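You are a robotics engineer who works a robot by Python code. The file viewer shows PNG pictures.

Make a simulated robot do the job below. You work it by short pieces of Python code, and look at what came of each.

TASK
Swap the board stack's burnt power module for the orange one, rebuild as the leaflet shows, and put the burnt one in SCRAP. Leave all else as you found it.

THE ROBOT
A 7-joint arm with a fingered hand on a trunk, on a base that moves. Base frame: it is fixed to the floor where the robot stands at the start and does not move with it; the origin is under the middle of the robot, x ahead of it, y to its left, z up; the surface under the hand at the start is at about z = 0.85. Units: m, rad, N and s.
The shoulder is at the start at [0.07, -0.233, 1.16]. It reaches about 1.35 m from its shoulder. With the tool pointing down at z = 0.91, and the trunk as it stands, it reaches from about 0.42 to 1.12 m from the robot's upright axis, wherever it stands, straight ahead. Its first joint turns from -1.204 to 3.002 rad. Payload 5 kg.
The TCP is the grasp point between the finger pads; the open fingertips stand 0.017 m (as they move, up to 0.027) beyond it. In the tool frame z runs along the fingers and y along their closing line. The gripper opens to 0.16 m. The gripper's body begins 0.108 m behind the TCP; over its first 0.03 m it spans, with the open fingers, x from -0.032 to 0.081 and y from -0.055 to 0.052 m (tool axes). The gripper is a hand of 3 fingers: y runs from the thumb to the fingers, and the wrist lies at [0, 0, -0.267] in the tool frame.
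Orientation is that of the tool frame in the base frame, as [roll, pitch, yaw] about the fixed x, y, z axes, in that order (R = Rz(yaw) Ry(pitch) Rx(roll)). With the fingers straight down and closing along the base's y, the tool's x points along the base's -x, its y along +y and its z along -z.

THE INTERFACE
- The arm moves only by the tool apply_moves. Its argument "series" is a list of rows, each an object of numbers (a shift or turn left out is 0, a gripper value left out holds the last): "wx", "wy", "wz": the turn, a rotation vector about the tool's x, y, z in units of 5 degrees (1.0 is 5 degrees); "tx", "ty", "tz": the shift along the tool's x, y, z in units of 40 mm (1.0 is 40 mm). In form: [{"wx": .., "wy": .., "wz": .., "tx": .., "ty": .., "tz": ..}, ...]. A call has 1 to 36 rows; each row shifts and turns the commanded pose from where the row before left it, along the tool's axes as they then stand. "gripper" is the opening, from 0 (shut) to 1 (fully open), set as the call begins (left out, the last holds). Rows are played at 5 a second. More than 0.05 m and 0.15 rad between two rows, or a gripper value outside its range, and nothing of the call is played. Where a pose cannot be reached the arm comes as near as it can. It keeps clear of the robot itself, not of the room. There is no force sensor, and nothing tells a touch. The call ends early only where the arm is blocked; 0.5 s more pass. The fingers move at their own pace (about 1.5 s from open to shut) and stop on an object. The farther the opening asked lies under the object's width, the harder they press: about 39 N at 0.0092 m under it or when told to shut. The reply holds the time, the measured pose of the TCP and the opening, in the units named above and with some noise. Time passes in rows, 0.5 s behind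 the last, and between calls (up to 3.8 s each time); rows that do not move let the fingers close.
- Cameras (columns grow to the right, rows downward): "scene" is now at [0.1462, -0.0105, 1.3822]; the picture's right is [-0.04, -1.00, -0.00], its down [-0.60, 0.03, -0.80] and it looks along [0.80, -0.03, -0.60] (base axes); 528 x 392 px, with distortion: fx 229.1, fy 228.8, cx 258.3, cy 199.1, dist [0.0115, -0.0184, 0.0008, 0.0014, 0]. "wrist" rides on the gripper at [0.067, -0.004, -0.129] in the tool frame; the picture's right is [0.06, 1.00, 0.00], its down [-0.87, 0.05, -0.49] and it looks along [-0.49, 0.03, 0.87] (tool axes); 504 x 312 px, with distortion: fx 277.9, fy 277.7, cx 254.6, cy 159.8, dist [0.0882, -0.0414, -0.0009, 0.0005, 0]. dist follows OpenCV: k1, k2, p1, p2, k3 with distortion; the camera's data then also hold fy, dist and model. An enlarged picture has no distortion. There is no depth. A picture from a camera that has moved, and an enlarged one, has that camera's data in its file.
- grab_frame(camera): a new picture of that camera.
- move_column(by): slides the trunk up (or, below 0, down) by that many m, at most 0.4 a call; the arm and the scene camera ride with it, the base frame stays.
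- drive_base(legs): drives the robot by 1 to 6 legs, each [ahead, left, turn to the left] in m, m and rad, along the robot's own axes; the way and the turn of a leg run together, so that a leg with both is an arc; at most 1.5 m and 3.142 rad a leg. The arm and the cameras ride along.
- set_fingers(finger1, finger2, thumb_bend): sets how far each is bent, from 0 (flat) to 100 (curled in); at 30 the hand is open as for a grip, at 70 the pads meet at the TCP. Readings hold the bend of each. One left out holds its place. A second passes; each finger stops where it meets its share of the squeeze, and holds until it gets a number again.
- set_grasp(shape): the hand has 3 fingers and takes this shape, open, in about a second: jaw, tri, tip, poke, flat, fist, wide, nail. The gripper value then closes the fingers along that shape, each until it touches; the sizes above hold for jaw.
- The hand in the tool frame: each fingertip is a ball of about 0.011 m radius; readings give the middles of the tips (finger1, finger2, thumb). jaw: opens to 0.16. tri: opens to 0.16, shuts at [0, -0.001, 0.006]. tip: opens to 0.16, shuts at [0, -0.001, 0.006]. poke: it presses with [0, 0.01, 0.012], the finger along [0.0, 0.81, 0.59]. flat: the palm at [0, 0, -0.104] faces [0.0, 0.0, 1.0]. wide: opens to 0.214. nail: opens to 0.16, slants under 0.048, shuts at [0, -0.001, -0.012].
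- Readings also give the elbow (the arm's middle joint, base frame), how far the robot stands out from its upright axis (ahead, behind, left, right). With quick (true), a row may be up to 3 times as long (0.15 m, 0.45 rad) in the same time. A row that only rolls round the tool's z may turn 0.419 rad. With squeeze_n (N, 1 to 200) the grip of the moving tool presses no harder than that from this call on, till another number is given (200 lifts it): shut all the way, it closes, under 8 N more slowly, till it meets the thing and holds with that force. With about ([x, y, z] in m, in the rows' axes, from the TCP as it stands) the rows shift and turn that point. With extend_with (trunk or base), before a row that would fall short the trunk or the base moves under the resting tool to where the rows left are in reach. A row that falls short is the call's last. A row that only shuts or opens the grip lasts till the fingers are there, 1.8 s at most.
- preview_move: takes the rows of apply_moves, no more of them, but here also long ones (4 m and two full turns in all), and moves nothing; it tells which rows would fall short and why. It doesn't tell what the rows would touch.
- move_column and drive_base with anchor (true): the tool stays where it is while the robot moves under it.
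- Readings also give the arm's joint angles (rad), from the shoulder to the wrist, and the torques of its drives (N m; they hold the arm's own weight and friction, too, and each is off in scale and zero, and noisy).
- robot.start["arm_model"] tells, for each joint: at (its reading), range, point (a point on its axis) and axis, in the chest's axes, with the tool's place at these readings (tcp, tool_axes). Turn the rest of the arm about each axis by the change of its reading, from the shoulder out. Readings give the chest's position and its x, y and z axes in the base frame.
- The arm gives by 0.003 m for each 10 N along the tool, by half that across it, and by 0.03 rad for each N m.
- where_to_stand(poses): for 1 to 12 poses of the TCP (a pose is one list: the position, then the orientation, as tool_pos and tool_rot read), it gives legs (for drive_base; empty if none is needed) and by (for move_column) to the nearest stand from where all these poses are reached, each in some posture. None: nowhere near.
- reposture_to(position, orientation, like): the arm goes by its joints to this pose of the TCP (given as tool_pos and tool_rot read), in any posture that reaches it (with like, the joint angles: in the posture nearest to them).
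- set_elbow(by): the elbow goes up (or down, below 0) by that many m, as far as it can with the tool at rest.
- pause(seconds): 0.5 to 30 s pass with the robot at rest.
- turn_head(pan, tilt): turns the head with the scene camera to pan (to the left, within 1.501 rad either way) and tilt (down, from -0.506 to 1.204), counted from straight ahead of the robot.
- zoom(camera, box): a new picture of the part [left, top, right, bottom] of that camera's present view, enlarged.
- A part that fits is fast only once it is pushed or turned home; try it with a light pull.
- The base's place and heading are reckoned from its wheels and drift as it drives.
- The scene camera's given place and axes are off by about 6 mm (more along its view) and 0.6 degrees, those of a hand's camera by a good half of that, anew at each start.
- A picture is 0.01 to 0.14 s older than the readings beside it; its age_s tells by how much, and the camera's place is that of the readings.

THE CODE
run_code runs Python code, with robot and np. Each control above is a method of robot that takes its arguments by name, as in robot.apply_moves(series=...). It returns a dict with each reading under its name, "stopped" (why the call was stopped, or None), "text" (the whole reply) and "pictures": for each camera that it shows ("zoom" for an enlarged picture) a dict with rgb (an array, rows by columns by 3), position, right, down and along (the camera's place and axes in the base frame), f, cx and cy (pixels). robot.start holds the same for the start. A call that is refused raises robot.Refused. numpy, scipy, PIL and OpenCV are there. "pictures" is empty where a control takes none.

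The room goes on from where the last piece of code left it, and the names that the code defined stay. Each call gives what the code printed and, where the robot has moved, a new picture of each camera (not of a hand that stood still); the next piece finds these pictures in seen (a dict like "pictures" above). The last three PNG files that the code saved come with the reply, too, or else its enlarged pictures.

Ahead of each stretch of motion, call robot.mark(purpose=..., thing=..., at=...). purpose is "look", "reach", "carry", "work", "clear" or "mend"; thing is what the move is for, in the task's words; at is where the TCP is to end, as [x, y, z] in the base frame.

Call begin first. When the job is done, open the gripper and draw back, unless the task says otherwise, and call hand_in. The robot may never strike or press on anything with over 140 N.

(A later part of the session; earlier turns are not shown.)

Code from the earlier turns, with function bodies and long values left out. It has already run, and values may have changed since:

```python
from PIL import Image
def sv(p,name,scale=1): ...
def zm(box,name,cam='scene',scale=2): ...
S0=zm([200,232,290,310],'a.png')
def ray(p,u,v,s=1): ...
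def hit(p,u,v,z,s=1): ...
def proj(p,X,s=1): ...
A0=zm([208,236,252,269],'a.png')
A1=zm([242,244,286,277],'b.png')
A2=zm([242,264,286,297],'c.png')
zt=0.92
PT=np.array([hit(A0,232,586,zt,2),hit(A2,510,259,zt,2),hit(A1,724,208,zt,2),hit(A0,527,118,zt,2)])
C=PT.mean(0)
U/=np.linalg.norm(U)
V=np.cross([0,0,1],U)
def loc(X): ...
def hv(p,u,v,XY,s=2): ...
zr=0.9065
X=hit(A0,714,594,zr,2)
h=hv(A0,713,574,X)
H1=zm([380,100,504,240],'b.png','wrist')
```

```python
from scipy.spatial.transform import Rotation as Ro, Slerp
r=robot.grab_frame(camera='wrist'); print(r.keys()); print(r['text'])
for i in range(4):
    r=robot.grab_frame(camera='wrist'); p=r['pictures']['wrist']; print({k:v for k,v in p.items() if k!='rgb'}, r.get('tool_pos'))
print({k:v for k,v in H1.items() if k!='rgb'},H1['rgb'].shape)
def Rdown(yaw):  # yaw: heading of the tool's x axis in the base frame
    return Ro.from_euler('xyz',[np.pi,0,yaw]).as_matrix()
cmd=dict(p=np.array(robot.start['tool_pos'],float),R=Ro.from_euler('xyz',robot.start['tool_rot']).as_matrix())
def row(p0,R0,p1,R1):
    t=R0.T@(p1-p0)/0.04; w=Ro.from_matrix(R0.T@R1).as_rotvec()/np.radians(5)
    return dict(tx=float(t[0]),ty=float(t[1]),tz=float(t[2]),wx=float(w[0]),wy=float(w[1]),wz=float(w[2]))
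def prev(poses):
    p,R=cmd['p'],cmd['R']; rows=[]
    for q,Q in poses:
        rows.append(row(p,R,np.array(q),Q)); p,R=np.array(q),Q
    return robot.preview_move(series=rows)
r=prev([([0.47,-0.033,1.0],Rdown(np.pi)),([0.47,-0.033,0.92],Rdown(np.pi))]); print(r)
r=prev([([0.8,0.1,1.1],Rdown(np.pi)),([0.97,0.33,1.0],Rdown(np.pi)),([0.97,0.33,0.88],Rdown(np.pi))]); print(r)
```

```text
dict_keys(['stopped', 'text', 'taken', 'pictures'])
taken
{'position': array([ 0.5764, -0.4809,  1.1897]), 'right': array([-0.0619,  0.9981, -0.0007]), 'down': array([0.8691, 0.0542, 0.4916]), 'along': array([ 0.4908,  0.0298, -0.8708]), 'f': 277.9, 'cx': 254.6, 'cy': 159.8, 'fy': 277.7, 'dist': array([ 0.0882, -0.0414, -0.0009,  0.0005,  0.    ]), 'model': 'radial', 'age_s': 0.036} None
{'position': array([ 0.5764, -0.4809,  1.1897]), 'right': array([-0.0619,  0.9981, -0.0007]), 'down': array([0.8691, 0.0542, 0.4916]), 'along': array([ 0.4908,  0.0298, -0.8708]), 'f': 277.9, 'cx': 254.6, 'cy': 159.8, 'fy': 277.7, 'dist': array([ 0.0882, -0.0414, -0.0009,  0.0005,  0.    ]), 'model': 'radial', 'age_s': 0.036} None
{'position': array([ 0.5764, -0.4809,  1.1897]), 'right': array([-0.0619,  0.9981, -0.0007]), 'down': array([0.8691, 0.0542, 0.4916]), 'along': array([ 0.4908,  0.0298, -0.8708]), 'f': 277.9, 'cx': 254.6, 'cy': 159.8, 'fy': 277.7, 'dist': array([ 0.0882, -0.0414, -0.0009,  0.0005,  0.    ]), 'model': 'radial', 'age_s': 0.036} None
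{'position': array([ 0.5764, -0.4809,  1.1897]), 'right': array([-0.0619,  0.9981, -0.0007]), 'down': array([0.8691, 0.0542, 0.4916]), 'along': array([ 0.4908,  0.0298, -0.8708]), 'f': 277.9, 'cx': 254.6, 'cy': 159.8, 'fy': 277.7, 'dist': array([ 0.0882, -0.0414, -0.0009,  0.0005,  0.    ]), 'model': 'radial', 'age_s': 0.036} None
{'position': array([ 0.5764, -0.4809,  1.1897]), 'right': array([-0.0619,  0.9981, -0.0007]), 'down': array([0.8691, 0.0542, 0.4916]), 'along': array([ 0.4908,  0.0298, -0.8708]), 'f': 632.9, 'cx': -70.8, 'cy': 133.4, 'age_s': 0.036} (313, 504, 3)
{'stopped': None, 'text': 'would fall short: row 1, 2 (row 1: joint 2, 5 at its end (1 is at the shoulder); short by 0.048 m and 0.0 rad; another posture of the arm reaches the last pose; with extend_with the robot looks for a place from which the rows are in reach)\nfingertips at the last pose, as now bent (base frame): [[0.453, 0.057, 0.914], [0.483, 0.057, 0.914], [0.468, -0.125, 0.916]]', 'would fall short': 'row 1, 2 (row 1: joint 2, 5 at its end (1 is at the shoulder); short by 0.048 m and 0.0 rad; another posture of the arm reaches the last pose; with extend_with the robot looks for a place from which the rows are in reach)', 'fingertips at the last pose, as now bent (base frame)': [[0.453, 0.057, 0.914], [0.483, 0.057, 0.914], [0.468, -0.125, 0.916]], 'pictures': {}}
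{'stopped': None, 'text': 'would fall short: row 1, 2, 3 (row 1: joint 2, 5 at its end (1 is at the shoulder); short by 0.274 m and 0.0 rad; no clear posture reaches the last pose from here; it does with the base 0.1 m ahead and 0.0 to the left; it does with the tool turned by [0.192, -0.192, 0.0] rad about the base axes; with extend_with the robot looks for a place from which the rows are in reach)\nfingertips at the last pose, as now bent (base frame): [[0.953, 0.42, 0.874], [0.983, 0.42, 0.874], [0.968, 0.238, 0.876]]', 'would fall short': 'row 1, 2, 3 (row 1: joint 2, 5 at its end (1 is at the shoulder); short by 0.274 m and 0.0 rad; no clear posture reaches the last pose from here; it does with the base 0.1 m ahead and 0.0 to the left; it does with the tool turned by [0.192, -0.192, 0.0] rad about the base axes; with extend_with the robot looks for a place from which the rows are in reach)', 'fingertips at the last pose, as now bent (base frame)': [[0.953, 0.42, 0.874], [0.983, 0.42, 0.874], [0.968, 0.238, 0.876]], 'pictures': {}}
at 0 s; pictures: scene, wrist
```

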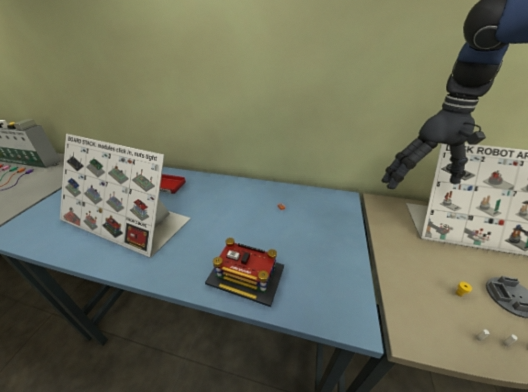

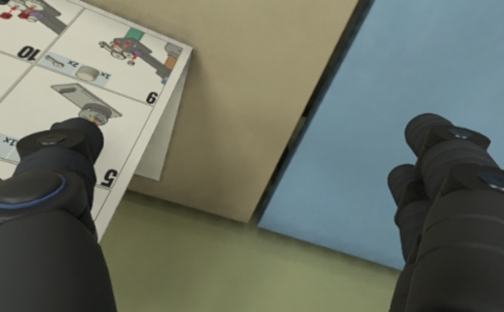

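```python
from scipy.optimize import least_squares, minimize
AM=robot.start['arm_model']; q0=np.array(AM['at']); RNG=np.array(AM['range']); PTS=np.array(AM['point']); AX=np.array(AM['axis']); AX/=np.linalg.norm(AX,axis=1)[:,None]
TCP0=np.array(AM['tcp']); RT0=np.array(AM['tool_axes']).T
u_,s_,v_=np.linalg.svd(RT0); RT0=u_@v_
def rod(a,t):
    K=np.array([[0,-a[2],a[1]],[a[2],0,-a[0]],[-a[1],a[0],0]]); return np.eye(3)+np.sin(t)*K+(1-np.cos(t))*K@K
def fk(q,full=False):
    R=np.eye(3); t=np.zeros(3); P=[];A=[]
    for i in range(7):
        P.append(R@PTS[i]+t); A.append(R@AX[i])
        Ri=rod(AX[i],q[i]-q0[i]); ti=PTS[i]-Ri@PTS[i]
        t=R@ti+t; R=R@Ri
    if full: return R@TCP0+t,R@RT0,np.array(P),np.array(A)
    return R@TCP0+t,R@RT0
chp=np.array(robot.start['chest position']); chR=np.array(robot.start['chest axes']).T
p,R=fk(np.array(robot.start['joint angles'])); print(chp+chR@p,chR@R)
def ik_all(pc,n=40,seed=0):
    # tool down at pc (chest frame); joints 1-6, sweep over joint 3
    out=[]; rs=np.random.RandomState(seed)
    for k in range(n):
        x0=RNG[:6,0]+rs.rand(6)*(RNG[:6,1]-RNG[:6,0])
        def f(x):
            p,R=fk(np.r_[x,0]); return np.r_[p-pc,0.3*(R[:,2]-[0,0,-1])]
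        s=least_squares(f,x0,bounds=(RNG[:6,0],RNG[:6,1]),max_nfev=60)
        if s.cost<1e-8:
            m=np.minimum(s.x-RNG[:6,0],RNG[:6,1]-s.x).min(); out.append((m,s.x,fk(np.r_[s.x,0],True)[2][3]))
    out.sort(key=lambda a:-a[0]); return out
import time; t=time.time()
for base,h in [((0,0),0),((0,0),0.2),((0,0),0.35),((0,0.2),0),((0,0.2),0.15),((0,0.2),0.3),((-0.1,0.2),0),((-0.1,0.2),0.15)]:
    o=ik_all(np.array([0.47-base[0],-0.033-base[1],0.92-1.1585-h]),14)
    print(base,h,len(o))
    for m,x,e in o[:3]: print('   ',round(m,2),x,e)
print(time.time()-t)
```

```text
[ 0.6412 -0.4722  1.0659] [[-1.      0.0001  0.0022]
 [ 0.0001  1.     -0.0043]
 [-0.0022 -0.0043 -1.    ]]
(0, 0) 0 4
    0.09 [ 1.9966  0.4702 -1.7176  2.4212 -1.3093  0.2869] [ 0.5393 -0.4476  0.2131]
    0.04 [ 1.8956  0.4779 -1.6015  2.4197 -1.424   0.2802] [ 0.5553 -0.4515  0.168 ]
    0.02 [ 1.8724  0.4782 -1.5749  2.4194 -1.4501  0.2786] [ 0.5586 -0.4517  0.1575]
(0, 0) 0.2 5
    0.16 [ 1.7676  0.3777 -2.0235  2.351  -1.1647 -0.1259] [ 0.5935 -0.4026  0.0926]
    0.01 [ 1.5306  0.4484 -1.746   2.3437 -1.4518 -0.1587] [ 0.5879 -0.4376 -0.0231]
    0.01 [ 1.5266  0.4491 -1.7413  2.3436 -1.4565 -0.1592] [ 0.5877 -0.4379 -0.025 ]
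(0, 0) 0.35 6
    0.24 [ 1.6687  0.2476 -2.3209  2.195  -0.8936 -0.3126] [ 0.6173 -0.3382  0.0324]
    0.01 [ 1.2269  0.4651 -1.7563  2.1673 -1.457  -0.4424] [ 0.5528 -0.4471 -0.177 ]
    0.01 [ 1.2254  0.4654 -1.7545  2.1672 -1.4586 -0.4428] [ 0.5525 -0.4472 -0.1776]
(0, 0.2) 0 0
(0, 0.2) 0.15 6
    0.03 [ 1.7226  0.9133 -1.8577  2.4826 -1.3905 -0.0706] [ 0.4354 -0.6496  0.0507]
    0.03 [-1.0593  2.3701  0.8009  2.4832 -1.0422 -0.0684] [ 0.4462 -0.5988  0.1882]
    0.03 [-1.0501  2.3766  0.7875  2.4832 -1.0305 -0.0683] [ 0.4465 -0.5963  0.1924]
(0, 0.2) 0.3 6
    0.18 [ 1.6837  0.793  -2.2565  2.3374 -1.0518 -0.3393] [ 0.4812 -0.607   0.028 ]
    0.0 [ 1.2094  0.9178 -1.6268  2.3261 -1.4632 -0.3906] [ 0.4132 -0.6513 -0.1282]
    0.0 [ 1.208   0.9178 -1.625   2.3261 -1.4643 -0.3908] [ 0.413  -0.6513 -0.1286]
(-0.1, 0.2) 0 6
    0.05 [-0.6469  2.5162  0.6156  2.3044 -0.8792  0.3419] [ 0.3719 -0.537   0.3592]
    0.03 [-0.6318  2.5338  0.5894  2.305  -0.8508  0.3447] [ 0.3699 -0.5294  0.3674]
    0.02 [ 2.004   0.8746 -1.8251  2.2864 -1.4484  0.2649] [ 0.4222 -0.6342  0.1592]
(-0.1, 0.2) 0.15 6
    0.1 [-0.9962  2.4688  0.6932  2.2714 -0.9194  0.052 ] [ 0.4627 -0.5576  0.2272]
    0.06 [-0.9618  2.5034  0.6359  2.2731 -0.8629  0.0591] [ 0.4639 -0.543   0.2454]
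    0.03 [ 1.6615  0.8815 -1.7686  2.2525 -1.4311 -0.0312] [ 0.4511 -0.6372  0.0326]
3.877500534057617
at 0 s; pictures: none, as the robot has not moved
```

```python
def best_margin(pc,x0,zdir=np.array([0,0,-1.])):
    def con(y):
        p,R=fk(np.r_[y[:6],0]); e=np.cross(R[:,2],zdir); return np.r_[p-pc,e[:2]]
    cons=[dict(type='eq',fun=con),dict(type='ineq',fun=lambda y:np.r_[y[:6]-RNG[:6,0]-y[6],RNG[:6,1]-y[:6]-y[6]])]
    s=minimize(lambda y:-y[6],np.r_[x0,0],constraints=cons,method='SLSQP',options=dict(maxiter=60))
    ok=np.abs(con(s.x)).max()<1e-4
    return (s.x[6] if ok else -9),s.x[:6]
def tochest(X,b):
    c,s=np.cos(b[2]),np.sin(b[2]); d=np.array(X)-[b[0],b[1],1.1585+b[3]]
    return np.array([c*d[0]+s*d[1],-s*d[0]+c*d[1],d[2]])
WP=[(0.47,-0.033,0.92),(0.47,-0.033,1.0),(0.517,0.078,0.92),(0.517,0.078,1.0),(0.58,0.05,0.92),(0.8,-0.12,0.86),(0.96,0.33,0.88)]
f1=q0[:6].copy(); f2=np.array([1.7,0.4,-2.0,2.3,-1.1,0])
t=time.time()
for b in [(-0.1,0.2,0,0.1),(-0.1,0.3,0,0.1),(-0.1,0.4,0,0.1),(-0.05,0.45,0,0.1),(-0.1,0.4,0,0.0),(-0.1,0.4,0,0.2),(-0.15,0.2,0.4,0.1),(-0.15,0.3,0.4,0.1),(-0.1,0.3,0.3,0.2),(-0.2,0.1,0.5,0.1),(0,0,0,0.3),(0,0,0,0.2),(-0.1,0.1,0,0.15),(-0.1,0.25,-0.3,0.15)]:
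    print(b,'f1',np.round([best_margin(tochest(w,b),f1)[0] for w in WP],2),'f2',np.round([best_margin(tochest(w,b),f2)[0] for w in WP],2))
print(time.time()-t)
```

```text
(-0.1, 0.2, 0, 0.1) f1 [ 0.17  0.22 -0.    0.04  0.01 -0.06 -0.92] f2 [ 0.23  0.22  0.36  0.35  0.38  0.34 -0.36]
(-0.1, 0.3, 0, 0.1) f1 [ 0.25  0.24  0.13  0.18  0.12 -0.01 -0.79] f2 [ 0.25  0.24  0.34  0.32  0.34  0.32 -0.1 ]
(-0.1, 0.4, 0, 0.1) f1 [ 0.32  0.31  0.25  0.29  0.23  0.02 -0.64] f2 [0.19 0.14 0.29 0.26 0.29 0.3  0.19]
(-0.05, 0.45, 0, 0.1) f1 [ 0.27  0.26  0.27  0.26  0.33  0.1  -0.38] f2 [0.11 0.04 0.24 0.2  0.25 0.29 0.31]
(-0.1, 0.4, 0, 0.0) f1 [ 0.31  0.32  0.29  0.26  0.27  0.08 -0.65] f2 [0.13 0.09 0.25 0.22 0.24 0.24 0.11]
(-0.1, 0.4, 0, 0.2) f1 [ 0.31  0.33  0.15  0.24  0.13 -0.08 -0.66] f2 [0.28 0.21 0.34 0.3  0.34 0.37 0.09]
(-0.15, 0.2, 0.4, 0.1) f1 [ 0.16  0.15  0.27  0.26  0.37  0.25 -0.41] f2 [0.09 0.03 0.24 0.2  0.23 0.25 0.1 ]
(-0.15, 0.3, 0.4, 0.1) f1 [ 0.21  0.19  0.26  0.25  0.41  0.3  -0.23] f2 [0.21 0.19 0.13 0.07 0.13 0.22 0.25]
(-0.1, 0.3, 0.3, 0.2) f1 [ 0.19  0.14  0.24  0.2   0.31  0.12 -0.3 ] f2 [0.15 0.02 0.25 0.2  0.28 0.35 0.34]
(-0.2, 0.1, 0.5, 0.1) f1 [ 0.23  0.22  0.3   0.32  0.31  0.21 -0.43] f2 [ 0.16  0.1   0.26  0.23  0.25  0.26 -0.48]
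(0, 0, 0, 0.3) f1 [-0.28 -0.22 -0.4  -0.36 -0.35 -0.28 -9.  ] f2 [ 0.27  0.18  0.44  0.39  0.44  0.45 -9.  ]
(0, 0, 0, 0.2) f1 [-0.21 -0.15 -0.35 -0.32 -0.29 -0.19 -1.09] f2 [ 0.17  0.11  0.37  0.33  0.45  0.42 -0.49]
(-0.1, 0.1, 0, 0.15) f1 [-0.01  0.05 -0.17 -0.13 -0.14 -0.16 -9.  ] f2 [ 0.27  0.24  0.43  0.41  0.42  0.38 -9.  ]
(-0.1, 0.25, -0.3, 0.15) f1 [-0.06 -0.01 -0.22 -0.19 -0.23 -0.36 -9.  ] f2 [ 0.41  0.38  0.44  0.45  0.43  0.37 -9.  ]
5.814076900482178
at 0 s; pictures: none, as the robot has not moved
```

```python
def W(u,v,z): return np.r_[(C+U*u+V*v)[:2],z]
WP=[W(.06,-.035,.92),W(-.06,-.035,.92),W(-.06,.035,.97),W(-.033,0,.88),W(0,.15,.87),W(.18,.12,.87),W(.16,-.03,.86),W(.28,-.03,.86),(0.8,-0.12,0.86)]
print(np.array(WP))
for b in [(-0.1,0.4,0,0),(-0.08,0.4,0.1,0),(-0.1,0.35,0.15,0),(-0.1,0.3,0.25,0),(-0.08,0.35,0.2,0),(-0.12,0.25,0.3,0),(-0.05,0.42,0.1,0),(-0.1,0.35,0.15,-0.1),(-0.15,0.2,0.35,-0.05)]:
    print(b,'f1',np.round([best_margin(tochest(w,b),f1)[0] for w in WP],2))
print(robot.where_to_stand(poses=[list(w)+[np.pi,0,np.pi] for w in map(lambda a:[float(x) for x in a],WP)]))
```

```text
[[ 0.4707 -0.0331  0.92  ]
 [ 0.5166  0.0778  0.92  ]
 [ 0.5812  0.0511  0.97  ]
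 [ 0.5386  0.0395  0.88  ]
 [ 0.6646 -0.0483  0.87  ]
 [ 0.568  -0.2032  0.87  ]
 [ 0.4371 -0.1274  0.86  ]
 [ 0.3912 -0.2383  0.86  ]
 [ 0.8    -0.12    0.86  ]]
(-0.1, 0.4, 0, 0) f1 [0.31 0.29 0.24 0.32 0.24 0.41 0.34 0.42 0.08]
(-0.08, 0.4, 0.1, 0) f1 [0.23 0.25 0.31 0.32 0.37 0.45 0.27 0.36 0.22]
(-0.1, 0.35, 0.15, 0) f1 [0.21 0.26 0.3  0.32 0.36 0.45 0.24 0.3  0.22]
(-0.1, 0.3, 0.25, 0) f1 [0.14 0.2  0.32 0.26 0.39 0.46 0.15 0.21 0.31]
(-0.08, 0.35, 0.2, 0) f1 [0.15 0.19 0.33 0.25 0.4  0.47 0.18 0.26 0.31]
(-0.12, 0.25, 0.3, 0) f1 [0.14 0.23 0.31 0.27 0.39 0.46 0.13 0.16 0.31]
(-0.05, 0.42, 0.1, 0) f1 [0.19 0.2  0.33 0.27 0.39 0.46 0.25 0.35 0.27]
(-0.1, 0.35, 0.15, -0.1) f1 [0.25 0.29 0.24 0.32 0.3  0.37 0.24 0.31 0.23]
(-0.15, 0.2, 0.35, -0.05) f1 [0.18 0.29 0.27 0.32 0.34 0.42 0.14 0.14 0.3 ]
{'stopped': None, 'text': 'legs: [[-0.075, 0.0, 0.0]]\nby: 0.1', 'legs': [[-0.075, 0.0, 0.0]], 'by': 0.1, 'pictures': {}}
at 0 s; pictures: scene, wrist
```

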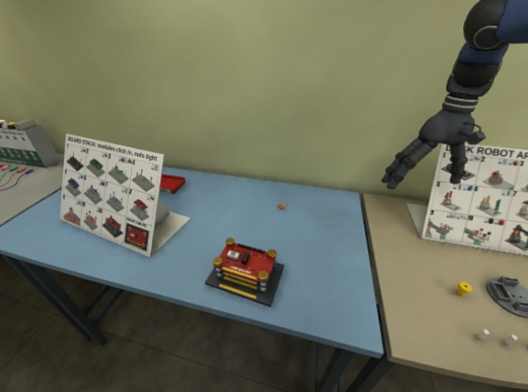

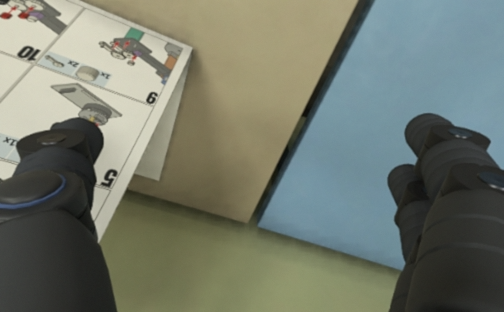

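```python
scene0=robot.grab_frame(camera='scene')['pictures']['scene']
robot.mark(purpose='look',thing='floor on the left of the robot',at=[0.644,-0.477,1.061])
r=robot.turn_head(pan=1.45,tilt=1.0); print(r['text'])
```

```text
t: 2.0
tool_pos: [0.6445, -0.4771, 1.0614]
tool_rot: [3.14, -0.001, 3.141]
grip_width: 0.16
shape: jaw
bend: [30.0, 30.0, 30.0]
fingertips: [[0.0156, 0.0904, 0.0068], [-0.0153, 0.0899, 0.0066], [-0.0001, -0.0922, 0.0046]]
joint angles: [-0.318, 2.395, 0.29, 1.972, -1.082, 0.637, 0.824]
joint torques: [23.74, 28.61, 10.14, -10.73, -0.14, -0.06, -0.2]
elbow: [0.2328, -0.6041, 1.5446]
trunk travel left (down, up): [-0.55, 0.39]
robot x, y, heading: [0.0012, -0.0037, -0.001]
stands out: [0.708, 0.28, 0.28, 0.715]
chest position: [0.0041, -0.0056, 1.1585]
chest axes: [[1.0, 0.0, -0.0031], [0.0, 1.0, 0.0049], [0.0031, -0.0049, 1.0]]
head pan, tilt: [1.45, 1.0]
at 2 s; pictures: scene, wrist
```

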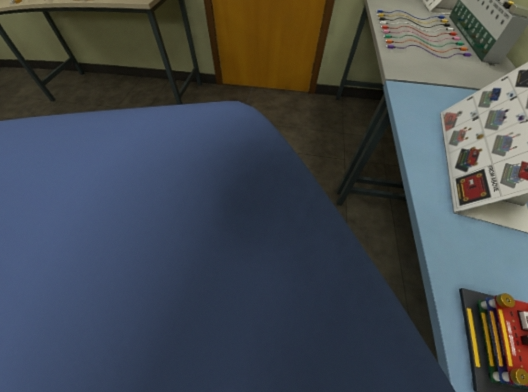

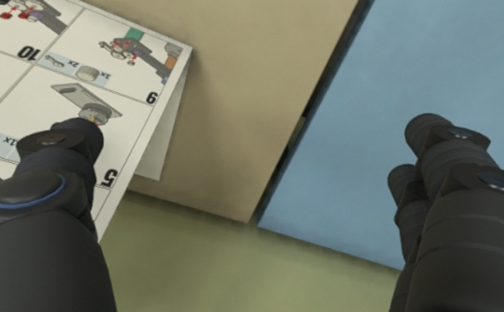

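```python
robot.mark(purpose='reach',thing='board stack',at=[0.586,-0.04,1.061])
robot.turn_head(pan=-0.62,tilt=0.66)
r=robot.drive_base(legs=[[-0.076,0.393,0.07]]); print(r['text']); last=r
```

```text
t: 7.2
tool_pos: [0.5896, -0.0424, 1.0624]
tool_rot: [3.141, -0.001, -3.07]
grip_width: 0.1601
shape: jaw
bend: [30.0, 30.0, 30.0]
fingertips: [[0.015, 0.0907, 0.006], [-0.0149, 0.0897, 0.0064], [-0.0001, -0.0922, 0.0046]]
joint angles: [-0.318, 2.395, 0.29, 1.972, -1.082, 0.635, 0.826]
joint torques: [22.93, 28.58, 9.97, -11.18, -0.08, -0.14, -0.24]
elbow: [0.1915, -0.2033, 1.5484]
trunk travel left (down, up): [-0.55, 0.39]
robot x, y, heading: [-0.0881, 0.3879, 0.071]
stands out: [0.708, 0.28, 0.28, 0.715]
chest position: [-0.0839, 0.3816, 1.1591]
chest axes: [[0.9973, 0.0727, -0.0029], [-0.0727, 0.9973, 0.0046], [0.0032, -0.0044, 1.0]]
head pan, tilt: [-0.618, 0.658]
at 7 s; pictures: scene, wrist
```

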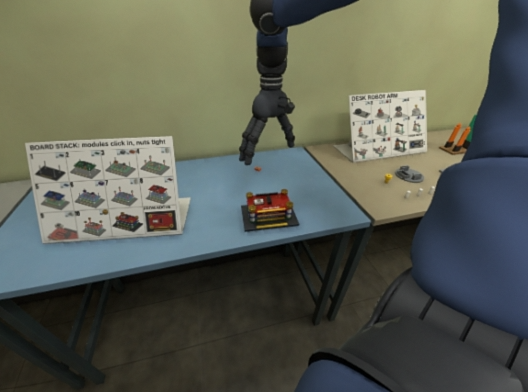

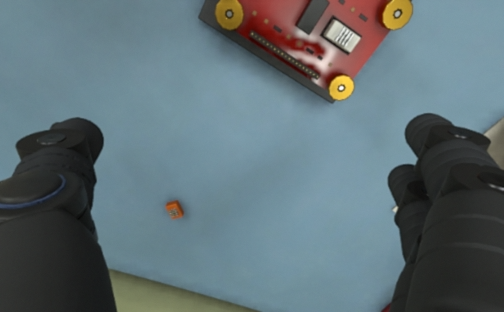

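```python
B0=zm([232,178,308,236],'a.png')
B1=zm([200,0,420,110],'b.png','wrist')
B2=zm([145,188,205,232],'c.png','wrist')
for p in (B0,B1,B2): print({k:v for k,v in p.items() if k!='rgb'})
```

```text
{'position': array([0.0451, 0.3371, 1.38  ]), 'right': array([-0.5188, -0.8549, -0.0021]), 'down': array([-0.5258,  0.321 , -0.7877]), 'along': array([ 0.6741, -0.4076, -0.6161]), 'f': 1551.6, 'cx': 184.9, 'cy': 142.8, 'age_s': 0.032}
{'position': array([ 0.5227, -0.0524,  1.1921]), 'right': array([-0.1345,  0.9909,  0.0012]), 'down': array([0.8644, 0.1167, 0.4892]), 'along': array([ 0.4846,  0.0669, -0.8721]), 'f': 650.8, 'cx': 127.1, 'cy': 366.4, 'age_s': 0.035}
{'position': array([ 0.5227, -0.0524,  1.1921]), 'right': array([-0.1345,  0.9909,  0.0012]), 'down': array([0.8644, 0.1167, 0.4892]), 'along': array([ 0.4846,  0.0669, -0.8721]), 'f': 1981.5, 'cx': 813.6, 'cy': -198.8, 'age_s': 0.035}
at 7 s; pictures: a.png, b.png, c.png
```

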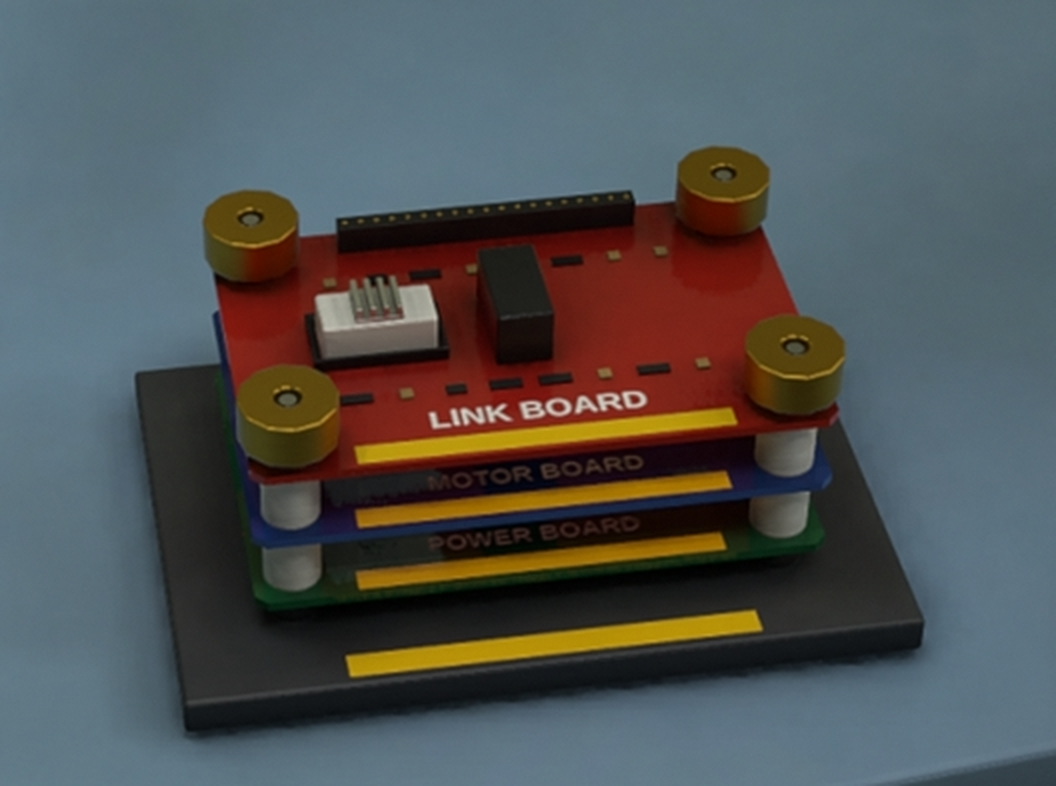

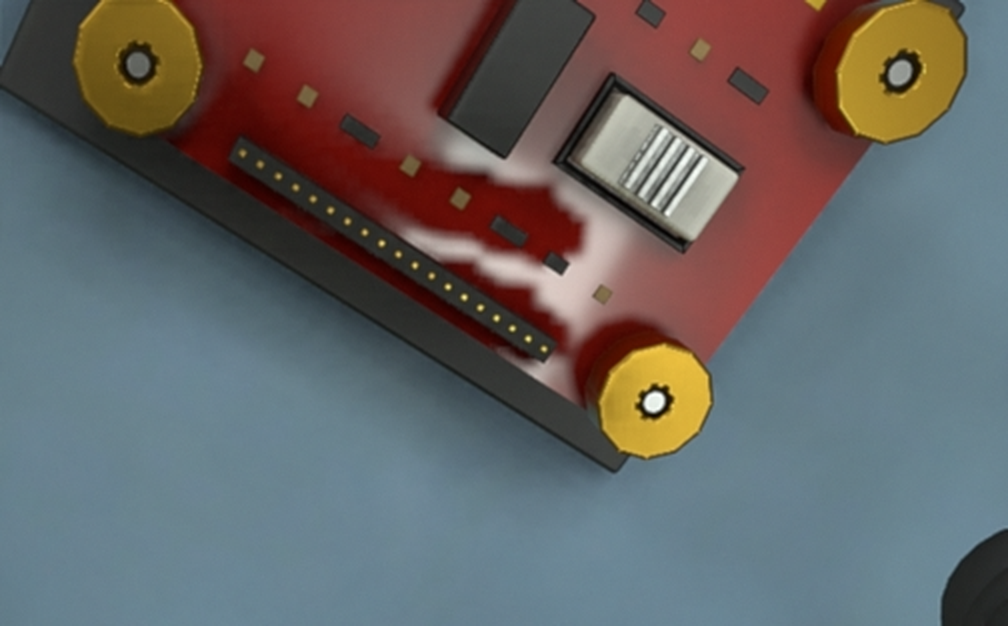

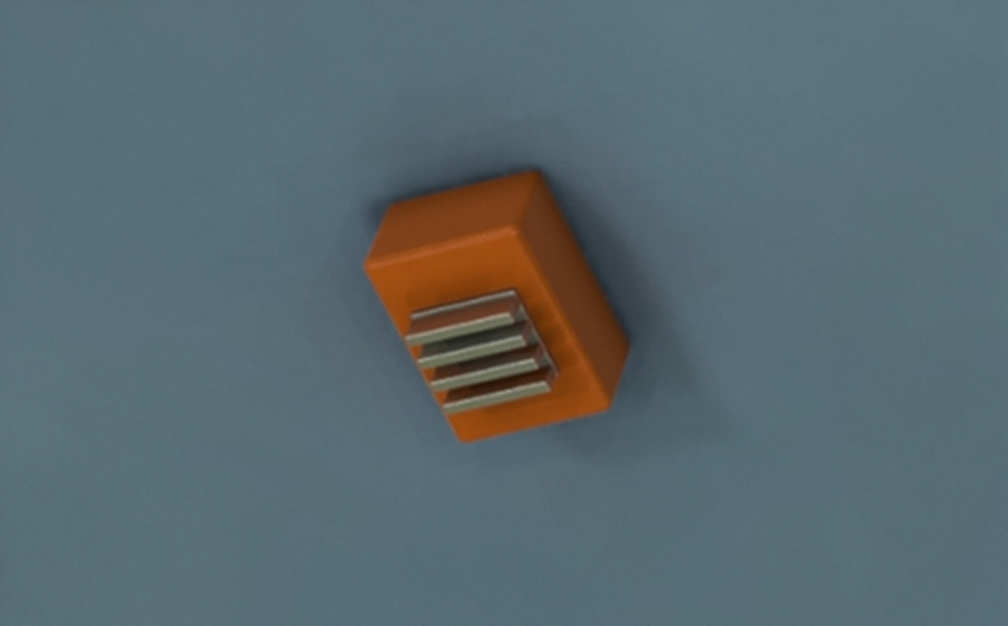

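```python
import cv2
from scipy import ndimage as ndi
CAMI=dict(scene=dict(fx=229.1,fy=228.8,cx=258.3,cy=199.1,d=np.array([0.0115,-0.0184,0.0008,0.0014,0]),w=528,h=392),
          wrist=dict(fx=277.9,fy=277.7,cx=254.6,cy=159.8,d=np.array([0.0882,-0.0414,-0.0009,0.0005,0]),w=504,h=312))
DEL=dict(scene=np.zeros(6),wrist=np.zeros(6))   # corrections, in the camera's own axes
def camRT(p):
    R=np.c_[p['right'],p['down'],p['along']]; u,s,v=np.linalg.svd(R); return u@v,np.array(p['position'],float)
def corr(p,cam,d=None):
    d=DEL[cam] if d is None else d
    R,t=camRT(p); R2=R@Ro.from_rotvec(d[3:]).as_matrix()
    q=dict(p); q.update(position=t+R@d[:3],right=R2[:,0],down=R2[:,1],along=R2[:,2]); return q
def rawpix(p,cam,X):
    R,t=camRT(p); x=R.T@(np.array(X)-t); I=CAMI[cam]; a,b=x[0]/x[2],x[1]/x[2]; r2=a*a+b*b; k1,k2,p1,p2,_=I['d']
    f=1+k1*r2+k2*r2*r2
    return np.array([I['fx']*(a*f+2*p1*a*b+p2*(r2+2*a*a))+I['cx'],I['fy']*(b*f+p1*(r2+2*b*b)+2*p2*a*b)+I['cy']]),x[2]
def look(cam,X,half,frame=None):
    """zoom round the point X, half = half height in m; returns the picture (given pose) or None"""
    fr=frame or robot.grab_frame(camera=cam)['pictures'][cam]; I=CAMI[cam]
    (u,v),z=rawpix(corr(fr,cam),cam,X)
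    if z<0 or not(0<u<I['w'] and 0<v<I['h']): return None
    h=min(half/z*I['fx'],I['h']/2-1); w=min(h*I['w']/I['h'],I['w']/2-1)
    u=np.clip(u,w,I['w']-w); v=np.clip(v,h,I['h']-h)
    p=robot.zoom(camera=cam,box=[float(u-w),float(v-h),float(u+w),float(v+h)])['pictures']['zoom']; p['cam']=cam
    return p
def cp(p): return corr(p,p['cam'])
def find_post(p,X,tol=0.006):
    im=cv2.GaussianBlur(p['rgb'].astype(np.float32),(0,0),1.0); q=cp(p); c=proj(q,X)
    z=(np.array(X)-q['position'])@q['along']; mm=p['f']/z*0.001
    mx=im.max(2); mn=im.min(2); m=((mx-mn)<0.28*mx)&(mn>60)
    m=ndi.binary_opening(m,iterations=2)
    lab,n=ndi.label(m); best=None
    for i in range(1,n+1):
        ys,xs=np.nonzero(lab==i); a=len(xs)/mm/mm
        if not 4<a<22: continue
        d=np.hypot(xs.mean()-c[0],ys.mean()-c[1])/mm*0.001
        if d<tol and (best is None or d<best[0]): best=(d,xs.mean(),ys.mean(),a)
    return best
OBS=[]
POST=np.array([W(-.06,-.035,.922),W(.06,-.035,.922),W(.06,.035,.922),W(-.06,.035,.922)])
def tiles(ims,name,cols=2,w=504):
    ims=[np.array(Image.fromarray(i).resize((w,int(i.shape[0]*w/i.shape[1])),Image.LANCZOS)) for i in ims]
    h=max(i.shape[0] for i in ims); rows=(len(ims)+cols-1)//cols
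    out=np.zeros((rows*h,cols*w,3),np.uint8)
    for k,i in enumerate(ims): out[(k//cols)*h:(k//cols)*h+i.shape[0],(k%cols)*w:(k%cols+1)*w]=i
    Image.fromarray(out).save(name)
def obs_posts(cam,idx=range(4),tol=0.006,half=None,store=True,tag=None):
    fr=robot.grab_frame(camera=cam)['pictures'][cam]; ims=[]
    for i in idx:
        p=look(cam,POST[i],half or (0.03 if cam=='wrist' else 0.045),fr)
        if p is None: continue
        b=find_post(p,POST[i],tol); im=p['rgb'].copy()
        if b:
            cv2.drawMarker(im,(int(round(b[1])),int(round(b[2]))),(0,255,0),cv2.MARKER_CROSS,8,1)
            if store: OBS.append(dict(cam=cam,tag=tag,i=i,p={k:v for k,v in p.items() if k!='rgb'},uv=np.array(b[1:3])))
            print(cam,i,'area %.1f'%b[3],hit(cp(p),b[1],b[2],POST[i][2]), 'off mm',(hit(cp(p),b[1],b[2],POST[i][2])-POST[i])[:2]*1000)
        else: print(cam,i,'none')
        ims.append(im)
    return ims
tiles(obs_posts('scene',tol=0.015,tag='s1'),'a.png'); tiles(obs_posts('wrist',tol=0.015,tag='w1'),'b.png')
```

```text
scene 0 area 5.1 [0.52  0.072 0.922] off mm [ 3.4407 -5.8114]
scene 1 none
scene 2 none
scene 3 area 4.3 [0.5843 0.0455 0.922 ] off mm [ 3.093  -5.5462]
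wrist 0 area 16.4 [0.5177 0.068  0.922 ] off mm [ 1.1351 -9.8615]
wrist 2 area 14.0 [ 0.5353 -0.0721  0.922 ] off mm [ -0.0244 -12.2415]
wrist 3 area 16.4 [0.5832 0.0402 0.922 ] off mm [  1.9158 -10.9082]
at 7 s; pictures: a.png, b.png
```

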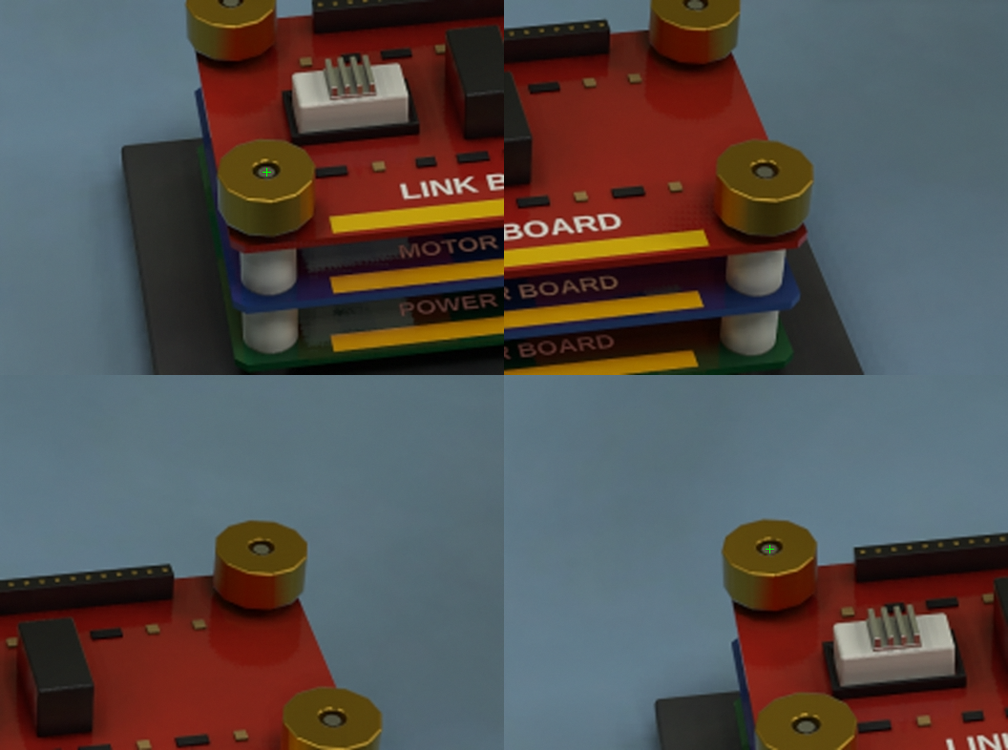

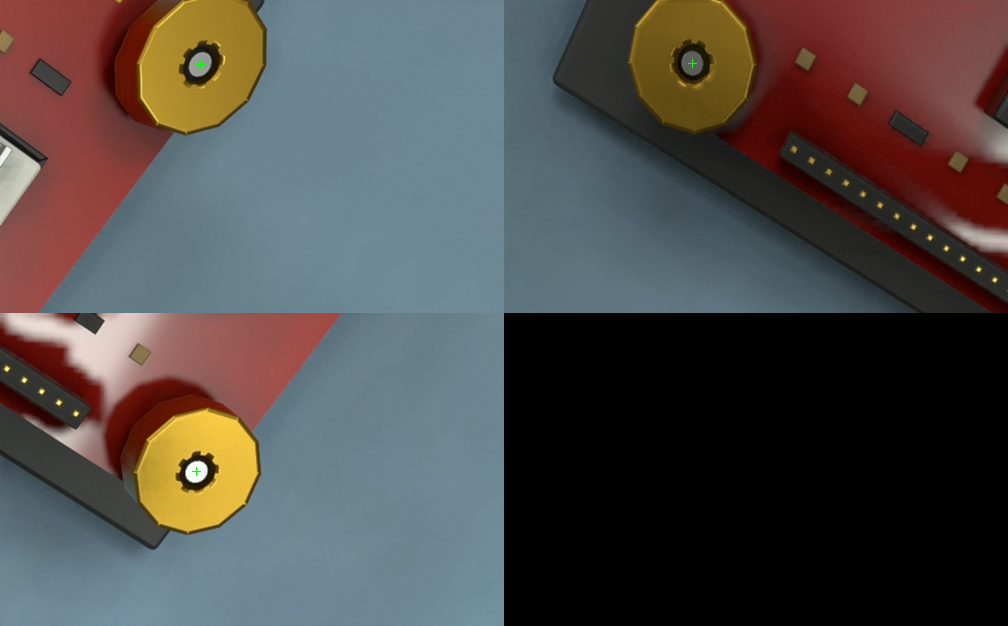

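```python
ST=dict(c=np.array([0.5265,-0.0025]),a=np.radians(-22.3),zt=0.9262)
def axes(): a=ST['a']; return np.array([np.sin(a),-np.cos(a),0]),np.array([np.cos(a),np.sin(a),0])
def W(u,v,z):
    U,V=axes(); return np.r_[ST['c']+(U*u+V*v)[:2],z]
def L(X):
    U,V=axes(); d=np.r_[np.array(X)[:2]-ST['c'],0]; return np.array([d@U,d@V,X[2]])
PUV=[(-.06,-.035),(.06,-.035),(.06,.035),(-.06,.035)]
def setposts():
    global POST; POST=np.array([W(u,v,ST['zt']) for u,v in PUV])
setposts()
def Rof(r): return Ro.from_euler('xyz',r['tool_rot']).as_matrix()
def yaw_near(R,ref):
    y=np.arctan2(R[1,0],R[0,0]); return y+2*np.pi*np.round((ref-y)/(2*np.pi))
cmd=dict(p=np.array(last['tool_pos'],float),R=Rof(last),yaw=yaw_near(Rof(last),np.pi))
LOG=[]
def report(r,quiet=False):
    global last; last=r; LOG.append({k:v for k,v in r.items() if k not in('pictures','text')})
    e=(np.array(r['tool_pos'])-cmd['p'])*1000; w=Ro.from_matrix(Rof(r)@cmd['R'].T).as_rotvec()*1000
    if not quiet or r['stopped']:
        print('t',r['t'],'stop',r['stopped'],'pos',r['tool_pos'],'err mm',np.round(e,1),'mrad',np.round(w,0),'grip',r['grip_width'],'yaw %.3f'%cmd['yaw'])
        print('   q',r['joint angles'],'tq',r['joint torques']); print('   tips',r['fingertips'],r['bend'])
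    return r
def play(poses,**kw):
    """poses: list of (p,yaw) or (p,yaw,R)"""
    p,R=cmd['p'],cmd['R']; rows=[]
    for ps in poses:
        Q=ps[2] if len(ps)>2 else Rdown(ps[1]); q=np.array(ps[0],float); rows.append(row(p,R,q,Q)); p,R=q,Q
    kw={k:v for k,v in kw.items() if v is not None}; quiet=kw.pop('quiet',False)
    r=robot.apply_moves(series=rows,**kw)
    cmd.update(p=p,R=R,yaw=poses[-1][1])
    if r['stopped']: print(r['text'])
    return report(r,quiet)
def plan(wps,v=0.18,w=0.7,rc=0.015,ease=True,nmin=2):
    """flowing path through waypoints (p,yaw[,v]); corners rounded by about rc"""
    P=[np.r_[cmd['p'],cmd['yaw']]]+[np.r_[x[0],x[1]] for x in wps]; vs=[x[2] if len(x)>2 else v for x in wps]
    T=[max(np.linalg.norm((P[i+1]-P[i])[:3])/vs[i],abs(P[i+1][3]-P[i][3])/w,1e-4) for i in range(len(wps))]
    tt=np.r_[0,np.cumsum(T)]; P=np.array(P); pad=0.2 if ease else 0.0
    n=max(nmin,int(np.ceil((tt[-1]+pad)/0.2))); tot=n*0.2; k=(tot-pad)/tt[-1]
    out=[]
    for j in range(1,n+1):
        ts=(j*0.2-np.linspace(0,pad,9))/k
        x=np.array([np.interp(ts,tt,P[:,c]).mean() for c in range(4)]); out.append((x[:3],x[3]))
    return out
def go(wps,v=0.18,w=0.7,gripper=None,squeeze_n=None,hold=0,quiet=False,**kw):
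    ps=plan(wps,v,w,**kw); ps+= [ps[-1]]*hold
    assert len(ps)<=36,len(ps)
    return play(ps,gripper=gripper,squeeze_n=squeeze_n,quick=True if w>0.74 else None,quiet=quiet)
def pv(wps,**kw):
    ps=plan(wps,**kw); r=prev([(p,Rdown(y)) for p,y in ps]); print(len(ps),r['text'].split('\n')[0])
tgt=POST[1]+[0,0,0.075]
pv([(tgt,2.3)])
robot.mark(purpose='reach',thing='front right nut',at=[float(x) for x in POST[1]])
report(robot.set_grasp(shape='nail'))
go([(tgt,2.3)],gripper=0.034/0.16,v=0.12)
```

```text
8 every row is in reach
t 8.1 stop None pos [0.5891, -0.0419, 1.0611] err mm [-0.5  0.5 -1.3] mrad [0. 0. 0.] grip 0.1601 yaw 3.213
   q [-0.318, 2.395, 0.29, 1.972, -1.082, 0.635, 0.826] tq [23.41, 28.58, 10.05, -10.98, -0.14, -0.03, -0.22]
   tips [[0.015, 0.0907, 0.006], [-0.0149, 0.0897, 0.0064], [-0.0001, -0.0922, 0.0046]] [30.0, 30.0, 30.0]
t 10.9 stop None pos [0.4692, -0.0442, 1.0032] err mm [-2.2  0.5  2. ] mrad [-0. -3.  7.] grip 0.0332 yaw 2.300
   q [-0.183, 2.168, 0.283, 2.26, -1.211, 0.473, 1.827] tq [16.15, 33.46, 10.62, -8.66, -0.19, -0.03, -0.25]
   tips [[0.0141, 0.0269, -0.0118], [-0.0156, 0.0269, -0.0122], [-0.0002, -0.0288, -0.013]] [66.0, 66.0, 52.0]
at 11 s; pictures: scene, wrist
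```

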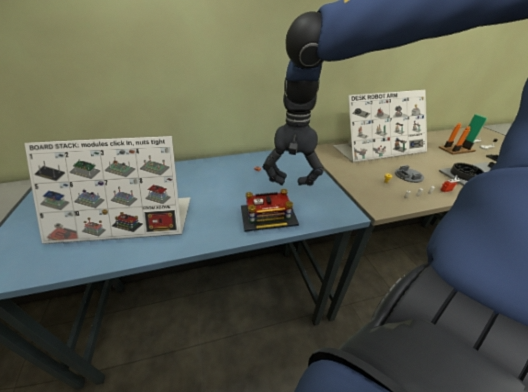

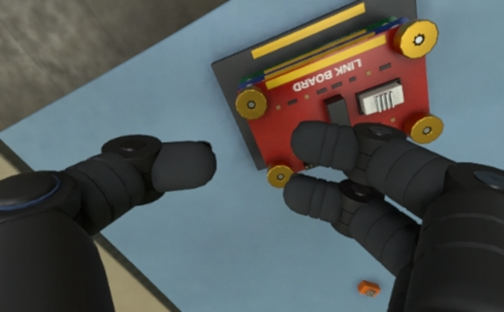

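```python
N0=zm([258,140,334,198],'a.png')
N1=zm([140,100,370,235],'b.png','wrist')
tiles(obs_posts('wrist',tol=0.01,tag='w2'),'c.png')
print({k:v for k,v in N1.items() if k!='rgb'})
```

```text
wrist 0 area 16.2 [0.5158 0.0648 0.9262] off mm [-1.0743 -1.5309]
wrist 1 area 10.3 [ 0.4691 -0.0455  0.9262] off mm [-2.2634 -0.7377]
wrist 2 area 8.8 [ 0.5335 -0.0728  0.9262] off mm [-2.6044 -1.5157]
wrist 3 area 12.0 [0.5802 0.0375 0.9262] off mm [-1.409  -2.2063]
{'position': array([0.4219, 0.003 , 1.1317]), 'right': array([0.6968, 0.7173, 0.0033]), 'down': array([ 0.6239, -0.6083,  0.4907]), 'along': array([ 0.354 , -0.3399, -0.8713]), 'f': 617.2, 'cx': 251.2, 'cy': 139.3, 'age_s': 0.035}
at 11 s; pictures: a.png, b.png, c.png
```

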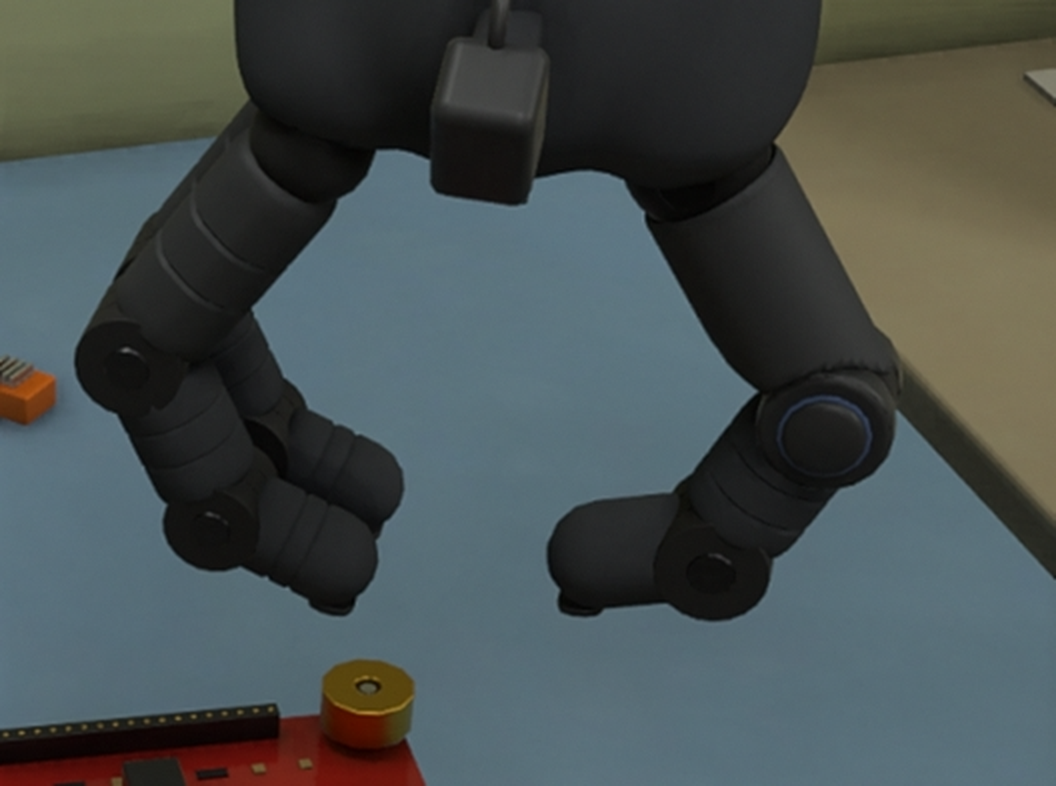

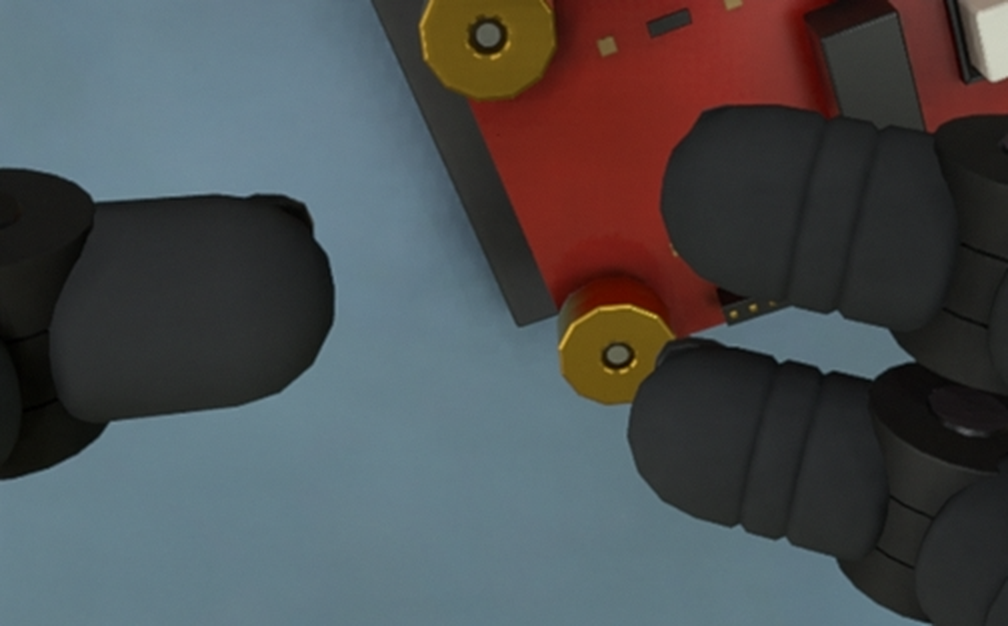

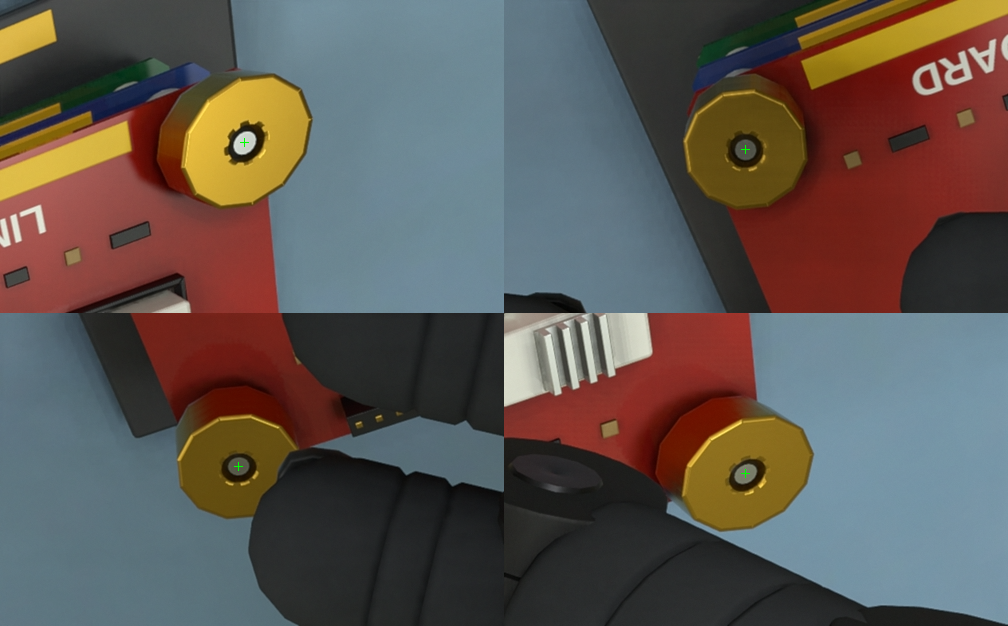

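```python
ST['c']=np.array([0.5250,-0.0038]); ST['a']=np.radians(-22.6); setposts()
report(robot.set_grasp(shape='tip'))
go([(POST[1]+[0,0,0.034],1.33)],gripper=0.032/0.16,v=0.1)
```

```text
t 11.8 stop None pos [0.4687, -0.0442, 1.0027] err mm [-2.7  0.5  1.5] mrad [ 2. -3. -2.] grip 0.1536 yaw 2.300
   q [-0.183, 2.168, 0.283, 2.262, -1.211, 0.473, 1.836] tq [16.53, 33.65, 10.74, -8.28, -0.16, -0.04, -0.23]
   tips [[0.0146, 0.0878, 0.007], [-0.0152, 0.0873, 0.008], [-0.0012, -0.0909, 0.0047]] [31.0, 31.0, 32.0]
t 14.0 stop None pos [0.468, -0.0456, 0.9614] err mm [-1.6  0.1  1.2] mrad [ 1. -3.  4.] grip 0.0376 yaw 1.330
   q [-0.246, 2.119, 0.291, 2.283, -1.211, 0.389, 2.813] tq [16.33, 33.51, 10.69, -7.42, -0.06, -0.18, -0.2]
   tips [[0.0145, 0.0281, 0.0071], [-0.0144, 0.028, 0.007], [-0.0004, -0.0351, 0.0042]] [61.0, 61.0, 59.0]
at 14 s; pictures: scene, wrist
```

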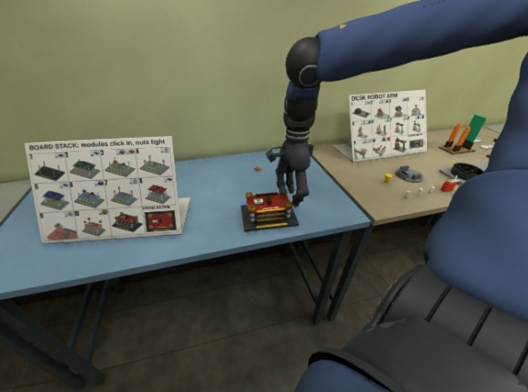

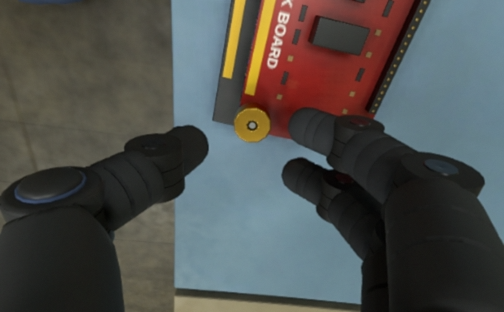

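```python
N0=zm([258,160,334,218],'a.png')
N1=zm([160,90,350,208],'b.png','wrist')
tiles(obs_posts('wrist',tol=0.01,tag='w3'),'c.png')
print({k:v for k,v in N1.items() if k!='rgb'})
# given hand-eye from pairs
for nm,rd,pc in [('start',robot.start,robot.start['pictures']['wrist']),('now',last,N1),('seen',last,seen['wrist'])]:
    R=Rof(rd); Rc,t=camRT(pc); print(nm,R.T@(t-np.array(rd['tool_pos'])),(R.T@Rc).T.ravel())
print(seen['wrist'].keys())
```

```text
wrist 1 area 12.4 [ 0.4647 -0.046   0.9262] off mm [-4.9749 -0.2952]
wrist 2 none
{'position': array([0.4775, 0.02  , 1.0901]), 'right': array([ 0.9849, -0.1735,  0.0021]), 'down': array([-0.1522, -0.858 ,  0.4906]), 'along': array([-0.0833, -0.4835, -0.8714]), 'f': 739.0, 'cx': 251.0, 'cy': 184.4, 'age_s': 0.032}
start [ 0.068  -0.0038 -0.1285] [ 0.0625  0.998   0.0024 -0.8686  0.0555 -0.4924 -0.4916  0.0287  0.8703]
now [ 0.0663 -0.0058 -0.1286] [ 0.0624  0.9981  0.0006 -0.8688  0.0546 -0.4922 -0.4913  0.0302  0.8705]
seen [ 0.0663 -0.0058 -0.1286] [ 0.0624  0.9981  0.0006 -0.8688  0.0546 -0.4922 -0.4913  0.0302  0.8705]
dict_keys(['position', 'right', 'down', 'along', 'f', 'cx', 'cy', 'fy', 'dist', 'model', 'age_s', 'rgb'])
at 14 s; pictures: a.png, b.png, c.png
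```

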